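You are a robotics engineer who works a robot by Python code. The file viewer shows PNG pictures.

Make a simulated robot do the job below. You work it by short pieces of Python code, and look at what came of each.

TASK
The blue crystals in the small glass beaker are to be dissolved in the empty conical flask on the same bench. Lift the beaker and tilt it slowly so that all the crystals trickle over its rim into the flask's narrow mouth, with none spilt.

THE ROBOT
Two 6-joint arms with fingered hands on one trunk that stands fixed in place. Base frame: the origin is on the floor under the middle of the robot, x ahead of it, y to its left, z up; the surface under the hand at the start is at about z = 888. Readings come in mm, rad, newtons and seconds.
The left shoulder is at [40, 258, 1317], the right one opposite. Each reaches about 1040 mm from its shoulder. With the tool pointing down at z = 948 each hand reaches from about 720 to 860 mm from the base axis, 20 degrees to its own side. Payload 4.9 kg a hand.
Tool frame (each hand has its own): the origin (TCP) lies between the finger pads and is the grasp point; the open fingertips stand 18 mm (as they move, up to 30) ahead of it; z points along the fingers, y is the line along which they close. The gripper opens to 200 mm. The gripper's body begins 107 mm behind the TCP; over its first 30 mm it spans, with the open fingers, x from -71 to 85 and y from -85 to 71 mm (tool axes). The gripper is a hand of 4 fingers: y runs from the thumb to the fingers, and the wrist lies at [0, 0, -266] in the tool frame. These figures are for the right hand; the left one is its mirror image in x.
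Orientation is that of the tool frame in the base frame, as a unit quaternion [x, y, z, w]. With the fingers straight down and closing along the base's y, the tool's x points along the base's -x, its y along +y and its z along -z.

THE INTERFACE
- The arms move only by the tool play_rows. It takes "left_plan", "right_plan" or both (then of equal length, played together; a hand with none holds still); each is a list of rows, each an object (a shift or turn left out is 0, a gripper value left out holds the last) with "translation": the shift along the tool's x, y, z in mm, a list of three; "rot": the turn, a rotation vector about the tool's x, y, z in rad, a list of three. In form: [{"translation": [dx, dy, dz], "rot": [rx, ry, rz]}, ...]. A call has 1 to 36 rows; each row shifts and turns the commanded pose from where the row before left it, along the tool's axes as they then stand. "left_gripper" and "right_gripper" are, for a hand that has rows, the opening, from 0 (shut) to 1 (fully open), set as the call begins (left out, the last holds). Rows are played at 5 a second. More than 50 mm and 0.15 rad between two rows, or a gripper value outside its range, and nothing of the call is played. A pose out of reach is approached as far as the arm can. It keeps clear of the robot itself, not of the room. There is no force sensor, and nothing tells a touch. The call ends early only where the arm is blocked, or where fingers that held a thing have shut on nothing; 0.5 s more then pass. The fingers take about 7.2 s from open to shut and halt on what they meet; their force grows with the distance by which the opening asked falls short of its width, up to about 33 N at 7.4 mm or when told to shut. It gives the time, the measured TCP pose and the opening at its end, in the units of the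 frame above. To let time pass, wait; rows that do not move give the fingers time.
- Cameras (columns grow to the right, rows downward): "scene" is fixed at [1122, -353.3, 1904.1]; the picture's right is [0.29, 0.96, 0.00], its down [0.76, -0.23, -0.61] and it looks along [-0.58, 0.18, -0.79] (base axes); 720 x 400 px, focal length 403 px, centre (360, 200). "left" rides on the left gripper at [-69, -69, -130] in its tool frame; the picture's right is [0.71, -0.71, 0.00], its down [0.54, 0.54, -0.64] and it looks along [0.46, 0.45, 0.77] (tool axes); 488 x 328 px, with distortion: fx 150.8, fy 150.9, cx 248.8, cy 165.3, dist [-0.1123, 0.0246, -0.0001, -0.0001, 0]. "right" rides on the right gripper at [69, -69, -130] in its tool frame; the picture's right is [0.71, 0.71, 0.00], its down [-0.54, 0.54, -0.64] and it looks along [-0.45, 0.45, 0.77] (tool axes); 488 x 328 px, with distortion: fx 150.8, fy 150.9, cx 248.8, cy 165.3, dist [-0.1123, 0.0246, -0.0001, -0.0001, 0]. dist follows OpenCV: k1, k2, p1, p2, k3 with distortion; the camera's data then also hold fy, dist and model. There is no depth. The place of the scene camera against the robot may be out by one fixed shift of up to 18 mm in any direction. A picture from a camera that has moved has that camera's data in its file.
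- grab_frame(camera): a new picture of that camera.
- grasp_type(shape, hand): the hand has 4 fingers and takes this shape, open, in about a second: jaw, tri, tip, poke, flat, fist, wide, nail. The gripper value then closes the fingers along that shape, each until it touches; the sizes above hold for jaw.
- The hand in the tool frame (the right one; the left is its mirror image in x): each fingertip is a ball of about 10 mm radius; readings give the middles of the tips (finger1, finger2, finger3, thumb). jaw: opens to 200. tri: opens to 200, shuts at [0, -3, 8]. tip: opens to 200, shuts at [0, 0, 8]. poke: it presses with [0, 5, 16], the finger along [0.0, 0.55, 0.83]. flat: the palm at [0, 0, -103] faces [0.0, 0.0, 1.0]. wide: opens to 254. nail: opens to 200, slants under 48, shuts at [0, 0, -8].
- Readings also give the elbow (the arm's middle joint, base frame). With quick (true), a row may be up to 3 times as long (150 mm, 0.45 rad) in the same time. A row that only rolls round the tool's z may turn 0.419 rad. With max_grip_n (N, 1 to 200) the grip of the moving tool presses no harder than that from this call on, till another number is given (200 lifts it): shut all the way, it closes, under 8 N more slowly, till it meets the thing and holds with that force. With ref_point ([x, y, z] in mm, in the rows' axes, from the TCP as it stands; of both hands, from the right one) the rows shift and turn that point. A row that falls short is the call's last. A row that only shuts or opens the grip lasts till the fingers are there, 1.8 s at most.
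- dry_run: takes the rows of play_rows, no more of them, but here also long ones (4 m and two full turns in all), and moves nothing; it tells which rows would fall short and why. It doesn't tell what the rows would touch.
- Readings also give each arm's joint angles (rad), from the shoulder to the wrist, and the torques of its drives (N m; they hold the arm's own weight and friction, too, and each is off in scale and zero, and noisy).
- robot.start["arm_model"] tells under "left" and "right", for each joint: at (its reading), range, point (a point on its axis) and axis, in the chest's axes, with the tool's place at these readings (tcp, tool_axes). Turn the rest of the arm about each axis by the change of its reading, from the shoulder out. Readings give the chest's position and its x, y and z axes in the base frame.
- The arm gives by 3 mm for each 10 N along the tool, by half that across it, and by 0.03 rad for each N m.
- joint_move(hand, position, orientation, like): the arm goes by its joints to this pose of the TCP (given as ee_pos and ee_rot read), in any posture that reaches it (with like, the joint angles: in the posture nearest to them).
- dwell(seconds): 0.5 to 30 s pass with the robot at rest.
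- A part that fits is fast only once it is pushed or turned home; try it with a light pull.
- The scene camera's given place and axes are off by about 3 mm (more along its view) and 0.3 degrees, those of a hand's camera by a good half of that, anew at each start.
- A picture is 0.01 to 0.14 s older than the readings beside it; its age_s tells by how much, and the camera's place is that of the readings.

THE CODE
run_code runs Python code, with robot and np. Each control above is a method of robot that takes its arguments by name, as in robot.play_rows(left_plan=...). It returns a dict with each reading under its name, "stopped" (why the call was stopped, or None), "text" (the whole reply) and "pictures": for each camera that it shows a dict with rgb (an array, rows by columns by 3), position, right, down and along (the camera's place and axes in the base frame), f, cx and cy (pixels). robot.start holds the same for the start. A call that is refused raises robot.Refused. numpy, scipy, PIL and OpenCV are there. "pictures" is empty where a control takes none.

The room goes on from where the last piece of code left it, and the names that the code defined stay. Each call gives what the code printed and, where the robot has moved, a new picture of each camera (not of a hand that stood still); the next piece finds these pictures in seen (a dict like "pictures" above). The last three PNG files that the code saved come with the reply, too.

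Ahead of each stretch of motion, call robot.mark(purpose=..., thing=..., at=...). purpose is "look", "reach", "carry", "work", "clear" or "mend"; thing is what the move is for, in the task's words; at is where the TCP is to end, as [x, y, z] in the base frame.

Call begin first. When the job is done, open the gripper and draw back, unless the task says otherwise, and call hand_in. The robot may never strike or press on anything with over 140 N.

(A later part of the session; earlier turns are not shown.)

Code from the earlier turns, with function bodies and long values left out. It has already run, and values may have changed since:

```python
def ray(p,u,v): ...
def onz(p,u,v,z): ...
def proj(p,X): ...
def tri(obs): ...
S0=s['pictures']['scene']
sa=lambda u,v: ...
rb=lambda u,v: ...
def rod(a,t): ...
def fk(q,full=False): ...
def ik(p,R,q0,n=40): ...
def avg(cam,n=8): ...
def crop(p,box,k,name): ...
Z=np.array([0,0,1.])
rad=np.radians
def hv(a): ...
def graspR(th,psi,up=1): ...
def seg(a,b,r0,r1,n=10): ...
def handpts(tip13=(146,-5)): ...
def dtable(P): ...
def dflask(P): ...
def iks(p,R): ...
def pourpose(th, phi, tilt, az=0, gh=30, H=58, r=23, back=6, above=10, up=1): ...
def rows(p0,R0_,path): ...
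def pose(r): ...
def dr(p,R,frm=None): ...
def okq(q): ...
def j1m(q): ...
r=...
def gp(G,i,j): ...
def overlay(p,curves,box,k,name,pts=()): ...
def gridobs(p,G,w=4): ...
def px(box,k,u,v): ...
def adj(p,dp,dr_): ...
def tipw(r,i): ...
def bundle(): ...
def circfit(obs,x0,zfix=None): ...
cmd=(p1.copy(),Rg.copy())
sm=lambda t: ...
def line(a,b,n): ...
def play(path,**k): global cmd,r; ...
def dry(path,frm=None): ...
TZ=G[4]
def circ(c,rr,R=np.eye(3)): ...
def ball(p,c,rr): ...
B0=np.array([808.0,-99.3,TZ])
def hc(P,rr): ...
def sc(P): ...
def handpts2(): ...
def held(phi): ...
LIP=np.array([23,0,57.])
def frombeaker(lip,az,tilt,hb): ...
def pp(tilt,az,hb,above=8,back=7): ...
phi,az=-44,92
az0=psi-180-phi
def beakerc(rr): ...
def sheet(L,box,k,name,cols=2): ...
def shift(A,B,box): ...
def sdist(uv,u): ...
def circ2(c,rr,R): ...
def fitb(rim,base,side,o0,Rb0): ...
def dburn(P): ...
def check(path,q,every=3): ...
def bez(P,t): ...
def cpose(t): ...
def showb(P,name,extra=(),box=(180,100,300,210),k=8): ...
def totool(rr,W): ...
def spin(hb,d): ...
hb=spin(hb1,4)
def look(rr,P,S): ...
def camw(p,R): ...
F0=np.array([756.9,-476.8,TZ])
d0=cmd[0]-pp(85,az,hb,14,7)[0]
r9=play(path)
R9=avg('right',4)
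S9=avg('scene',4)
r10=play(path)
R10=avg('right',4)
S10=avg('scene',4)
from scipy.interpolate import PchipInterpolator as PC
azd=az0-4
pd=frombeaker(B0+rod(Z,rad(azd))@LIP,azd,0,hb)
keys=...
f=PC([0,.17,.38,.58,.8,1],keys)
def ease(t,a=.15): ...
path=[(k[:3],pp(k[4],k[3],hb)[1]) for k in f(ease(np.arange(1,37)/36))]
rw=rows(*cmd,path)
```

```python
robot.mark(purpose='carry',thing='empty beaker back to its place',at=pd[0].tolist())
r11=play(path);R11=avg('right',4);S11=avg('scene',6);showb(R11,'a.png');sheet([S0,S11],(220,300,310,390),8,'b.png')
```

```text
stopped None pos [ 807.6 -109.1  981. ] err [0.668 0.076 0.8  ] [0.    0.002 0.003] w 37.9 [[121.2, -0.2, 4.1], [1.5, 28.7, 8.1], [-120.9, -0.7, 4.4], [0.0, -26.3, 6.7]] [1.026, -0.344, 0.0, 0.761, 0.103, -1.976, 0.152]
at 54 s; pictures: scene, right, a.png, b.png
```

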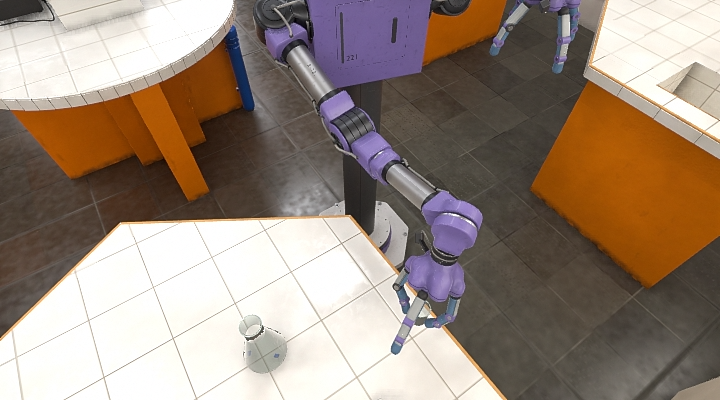

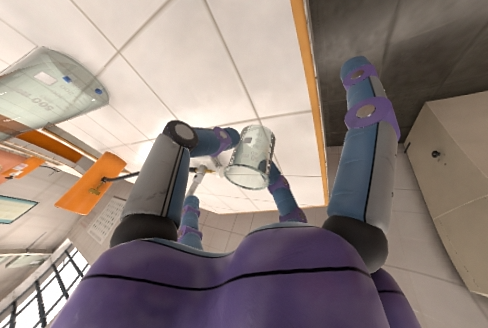

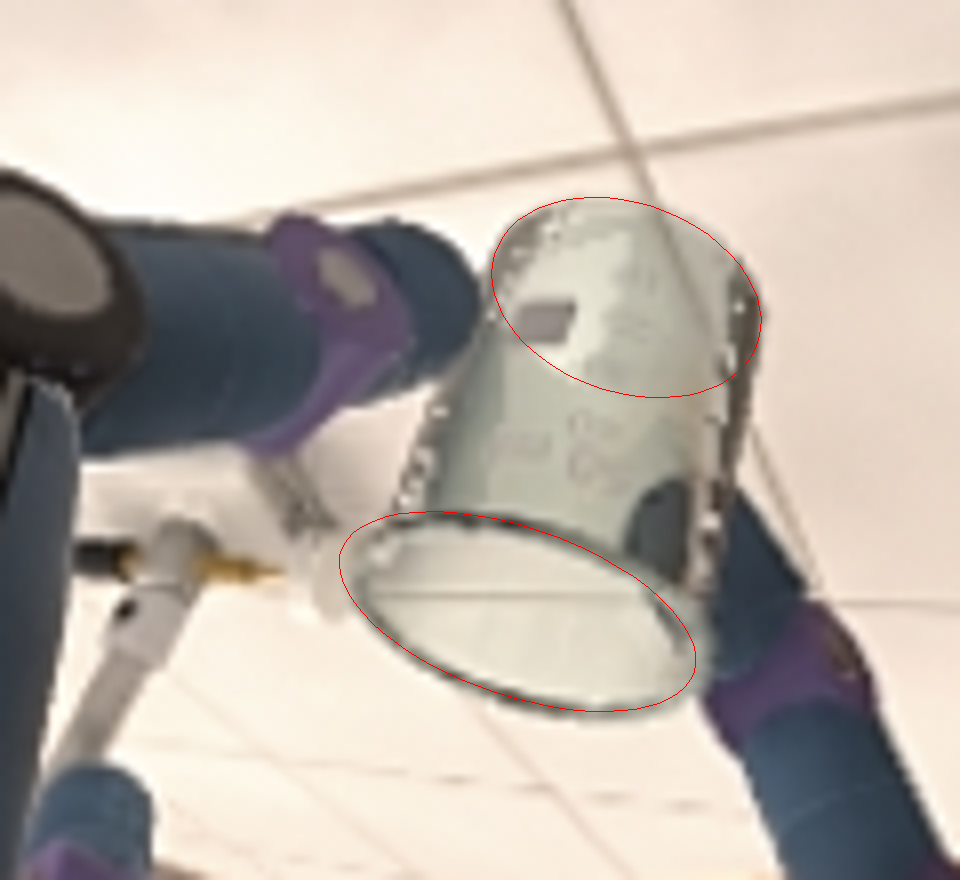

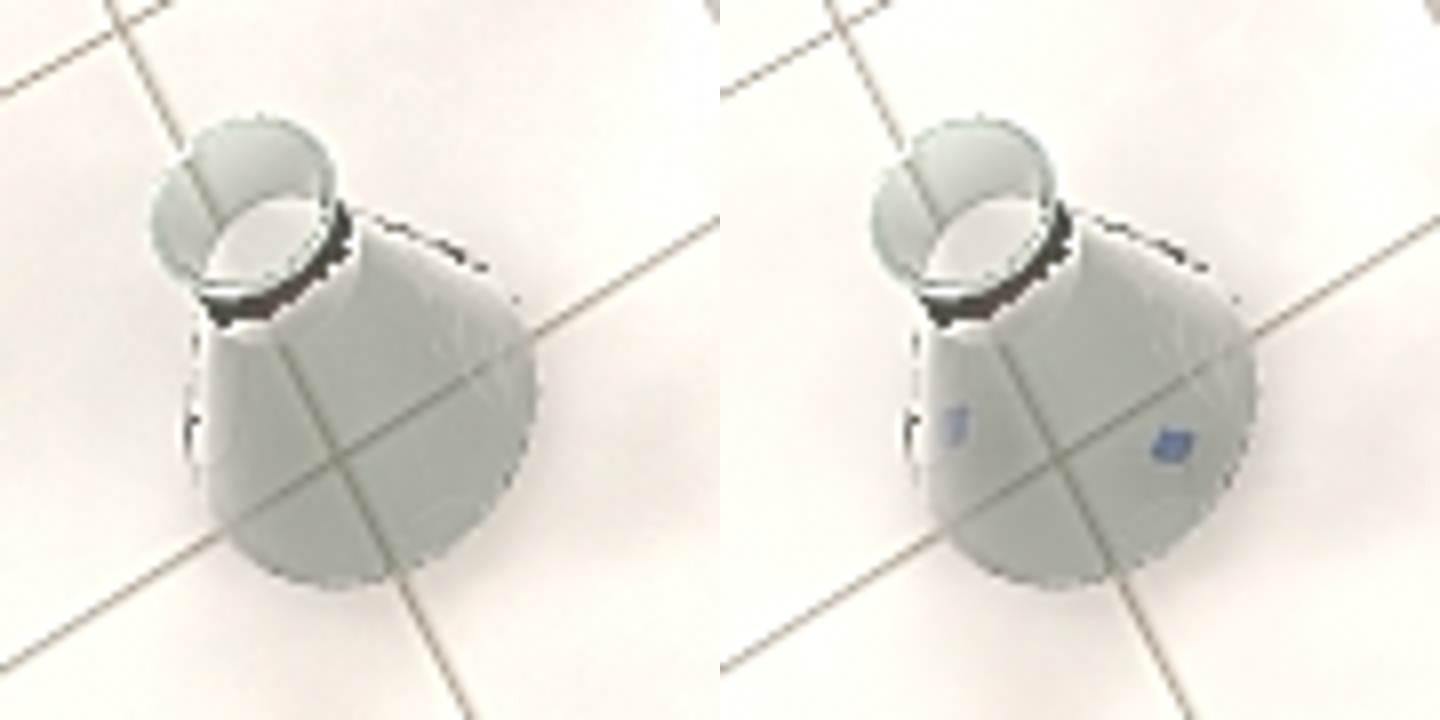

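```python
path=line(cmd,(pd[0]-Z*.8,pd[1]),11);assert 'every' in dry(path)
play(path)
pc=np.array([785,-130,1070.])
robot.mark(purpose='clear',thing='small glass beaker',at=pc.tolist())
r12=play([cmd],right_gripper=.38);R12=avg('right',3);showb(R12,'a.png')
```

```text
stopped None pos [ 808.7 -102.1  920.7] err [-0.232 -0.924  1.3  ] [0.    0.002 0.003] w 35.3 [[122.6, -0.4, 1.8], [0.2, 28.7, 9.0], [-123.5, 0.6, 1.8], [0.1, -26.4, 7.9]] [1.016, -0.337, 0.0, 0.625, 0.014, -1.794, 0.134]
stopped None pos [ 808.6 -101.9  920.7] err [-0.332 -0.724  1.3  ] [0.    0.002 0.003] w 74.7 [[143.8, 0.3, -12.6], [0.1, 47.6, 9.1], [-143.1, 0.0, -11.1], [-0.7, -47.3, 7.5]] [1.014, -0.339, 0.0, 0.627, 0.014, -1.796, 0.133]
at 58 s; pictures: scene, right, a.png
```

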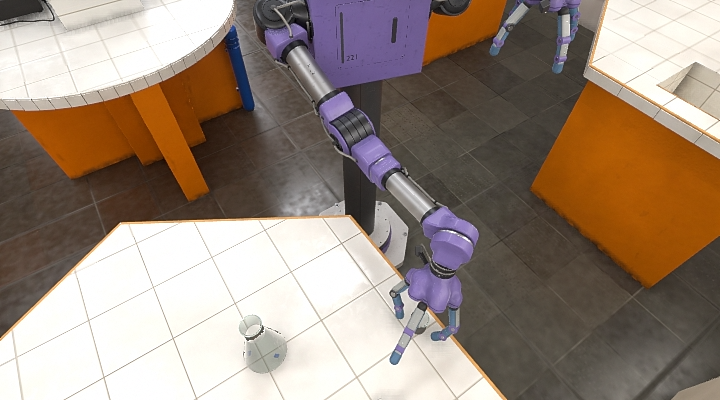

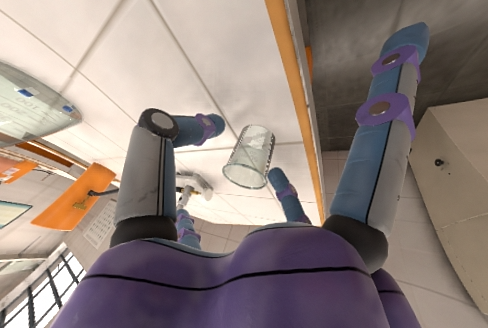

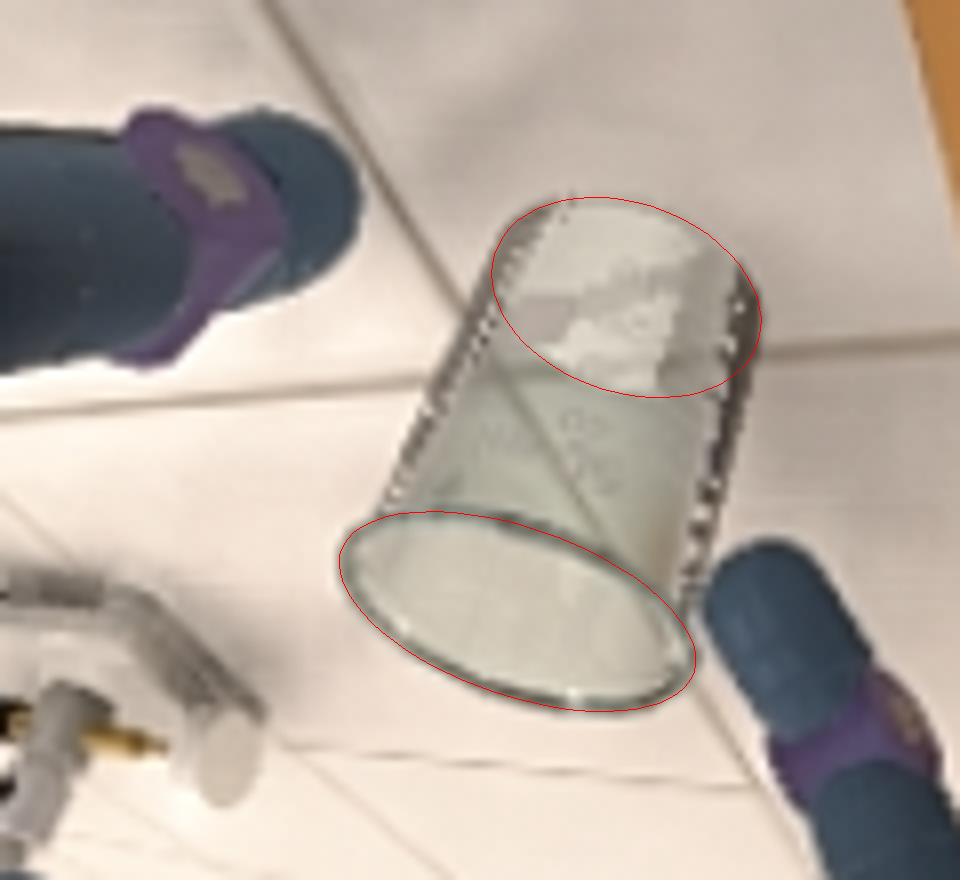

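```python
path=[(bez([cmd[0],cmd[0]+Z*70,pc+[10,12,-30],pc],t),cmd[1]) for t in sm(np.arange(1,19)/18)];t=dry(path);assert 'every' in t,t
r13=play(path,right_gripper=1.);R13=avg('right',3);S13=avg('scene',4)
sheet([S0,S13],(200,270,480,400),4,'a.png',1);crop(R13,(0,0,340,220),4,'b.png')
for a,b in(((1172-720,445),(98,91)),((955-720,426),(67,78))):
    for bb in((98,91),(67,78)):
        Xc,e=tri([(sc(S11),*px((220,300),8,*a)),(hc(R11,r11),*bb)]);print(Xc-F0,np.round(e,1))
```

```text
stopped None pos [ 782.3 -129.9 1070.4] err [-2.7  0.1  0.4] [0.    0.002 0.003] w 200.2 [[146.2, -0.5, -12.7], [0.0, 109.3, 7.8], [-143.9, 0.1, -10.5], [0.2, -110.7, 7.9]] [1.016, -0.347, 0.0, 1.012, 0.271, -2.297, 0.211]
[18.339 24.651  7.493] [0.4 0.4]
[ 2.206 19.706 20.048] [19.7 19.7]
[ 10.894 -29.258  -5.142] [22.7 22.7]
[ -7.339 -37.486   5.895] [0. 0.]
at 62 s; pictures: scene, right, a.png, b.png
```

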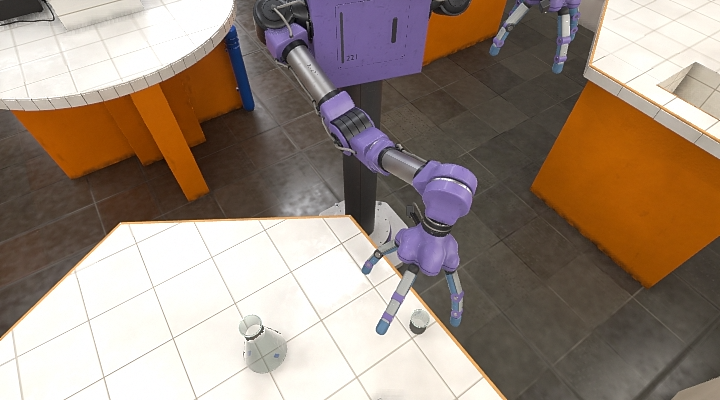

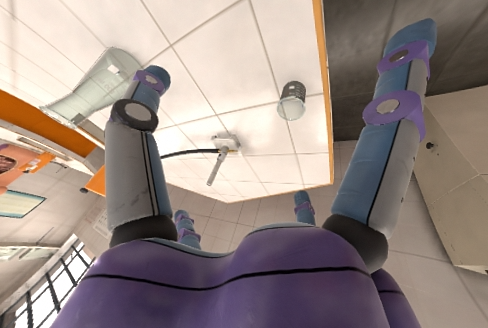

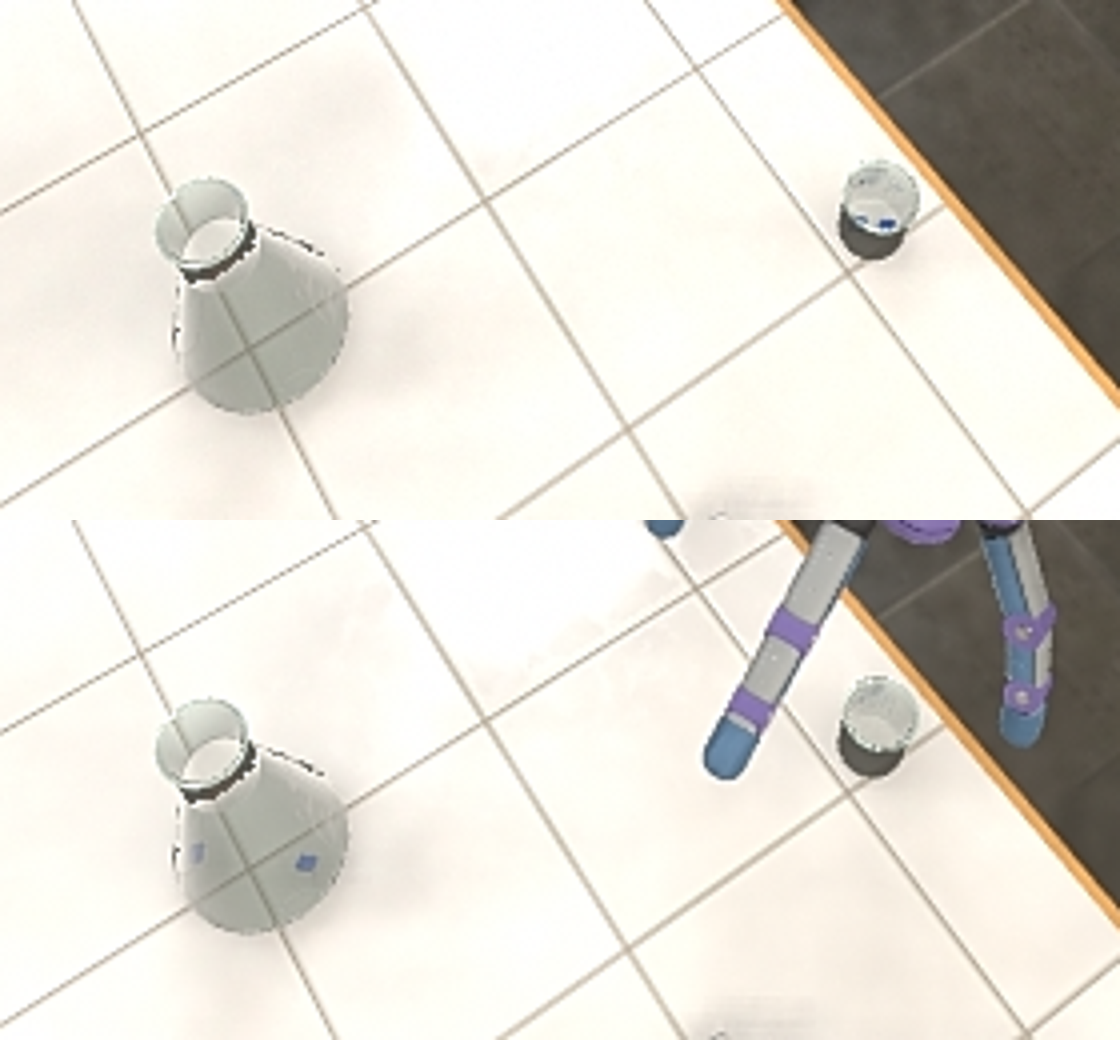

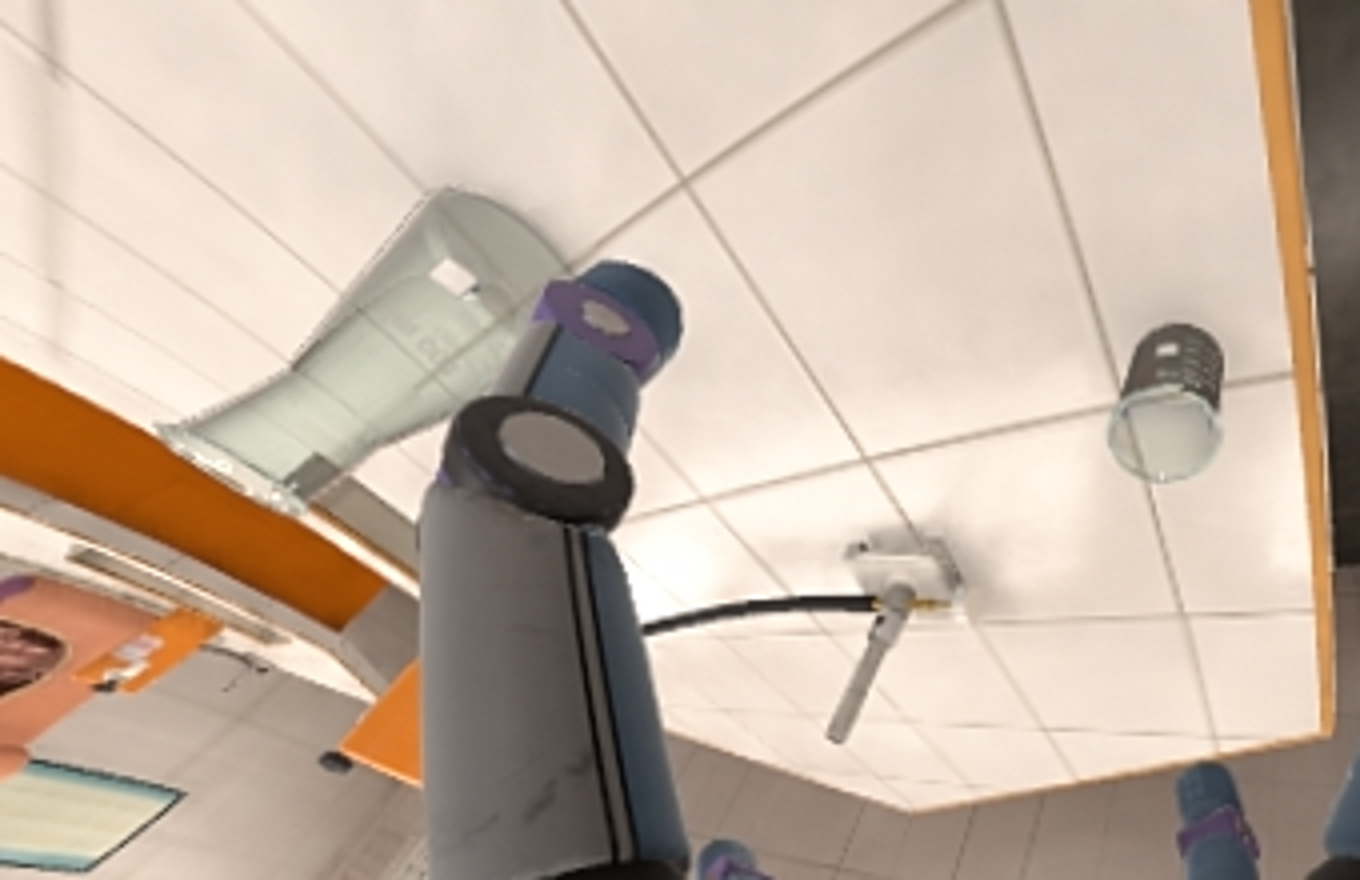

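Request:
hand_in()

```text
Handed in.
```

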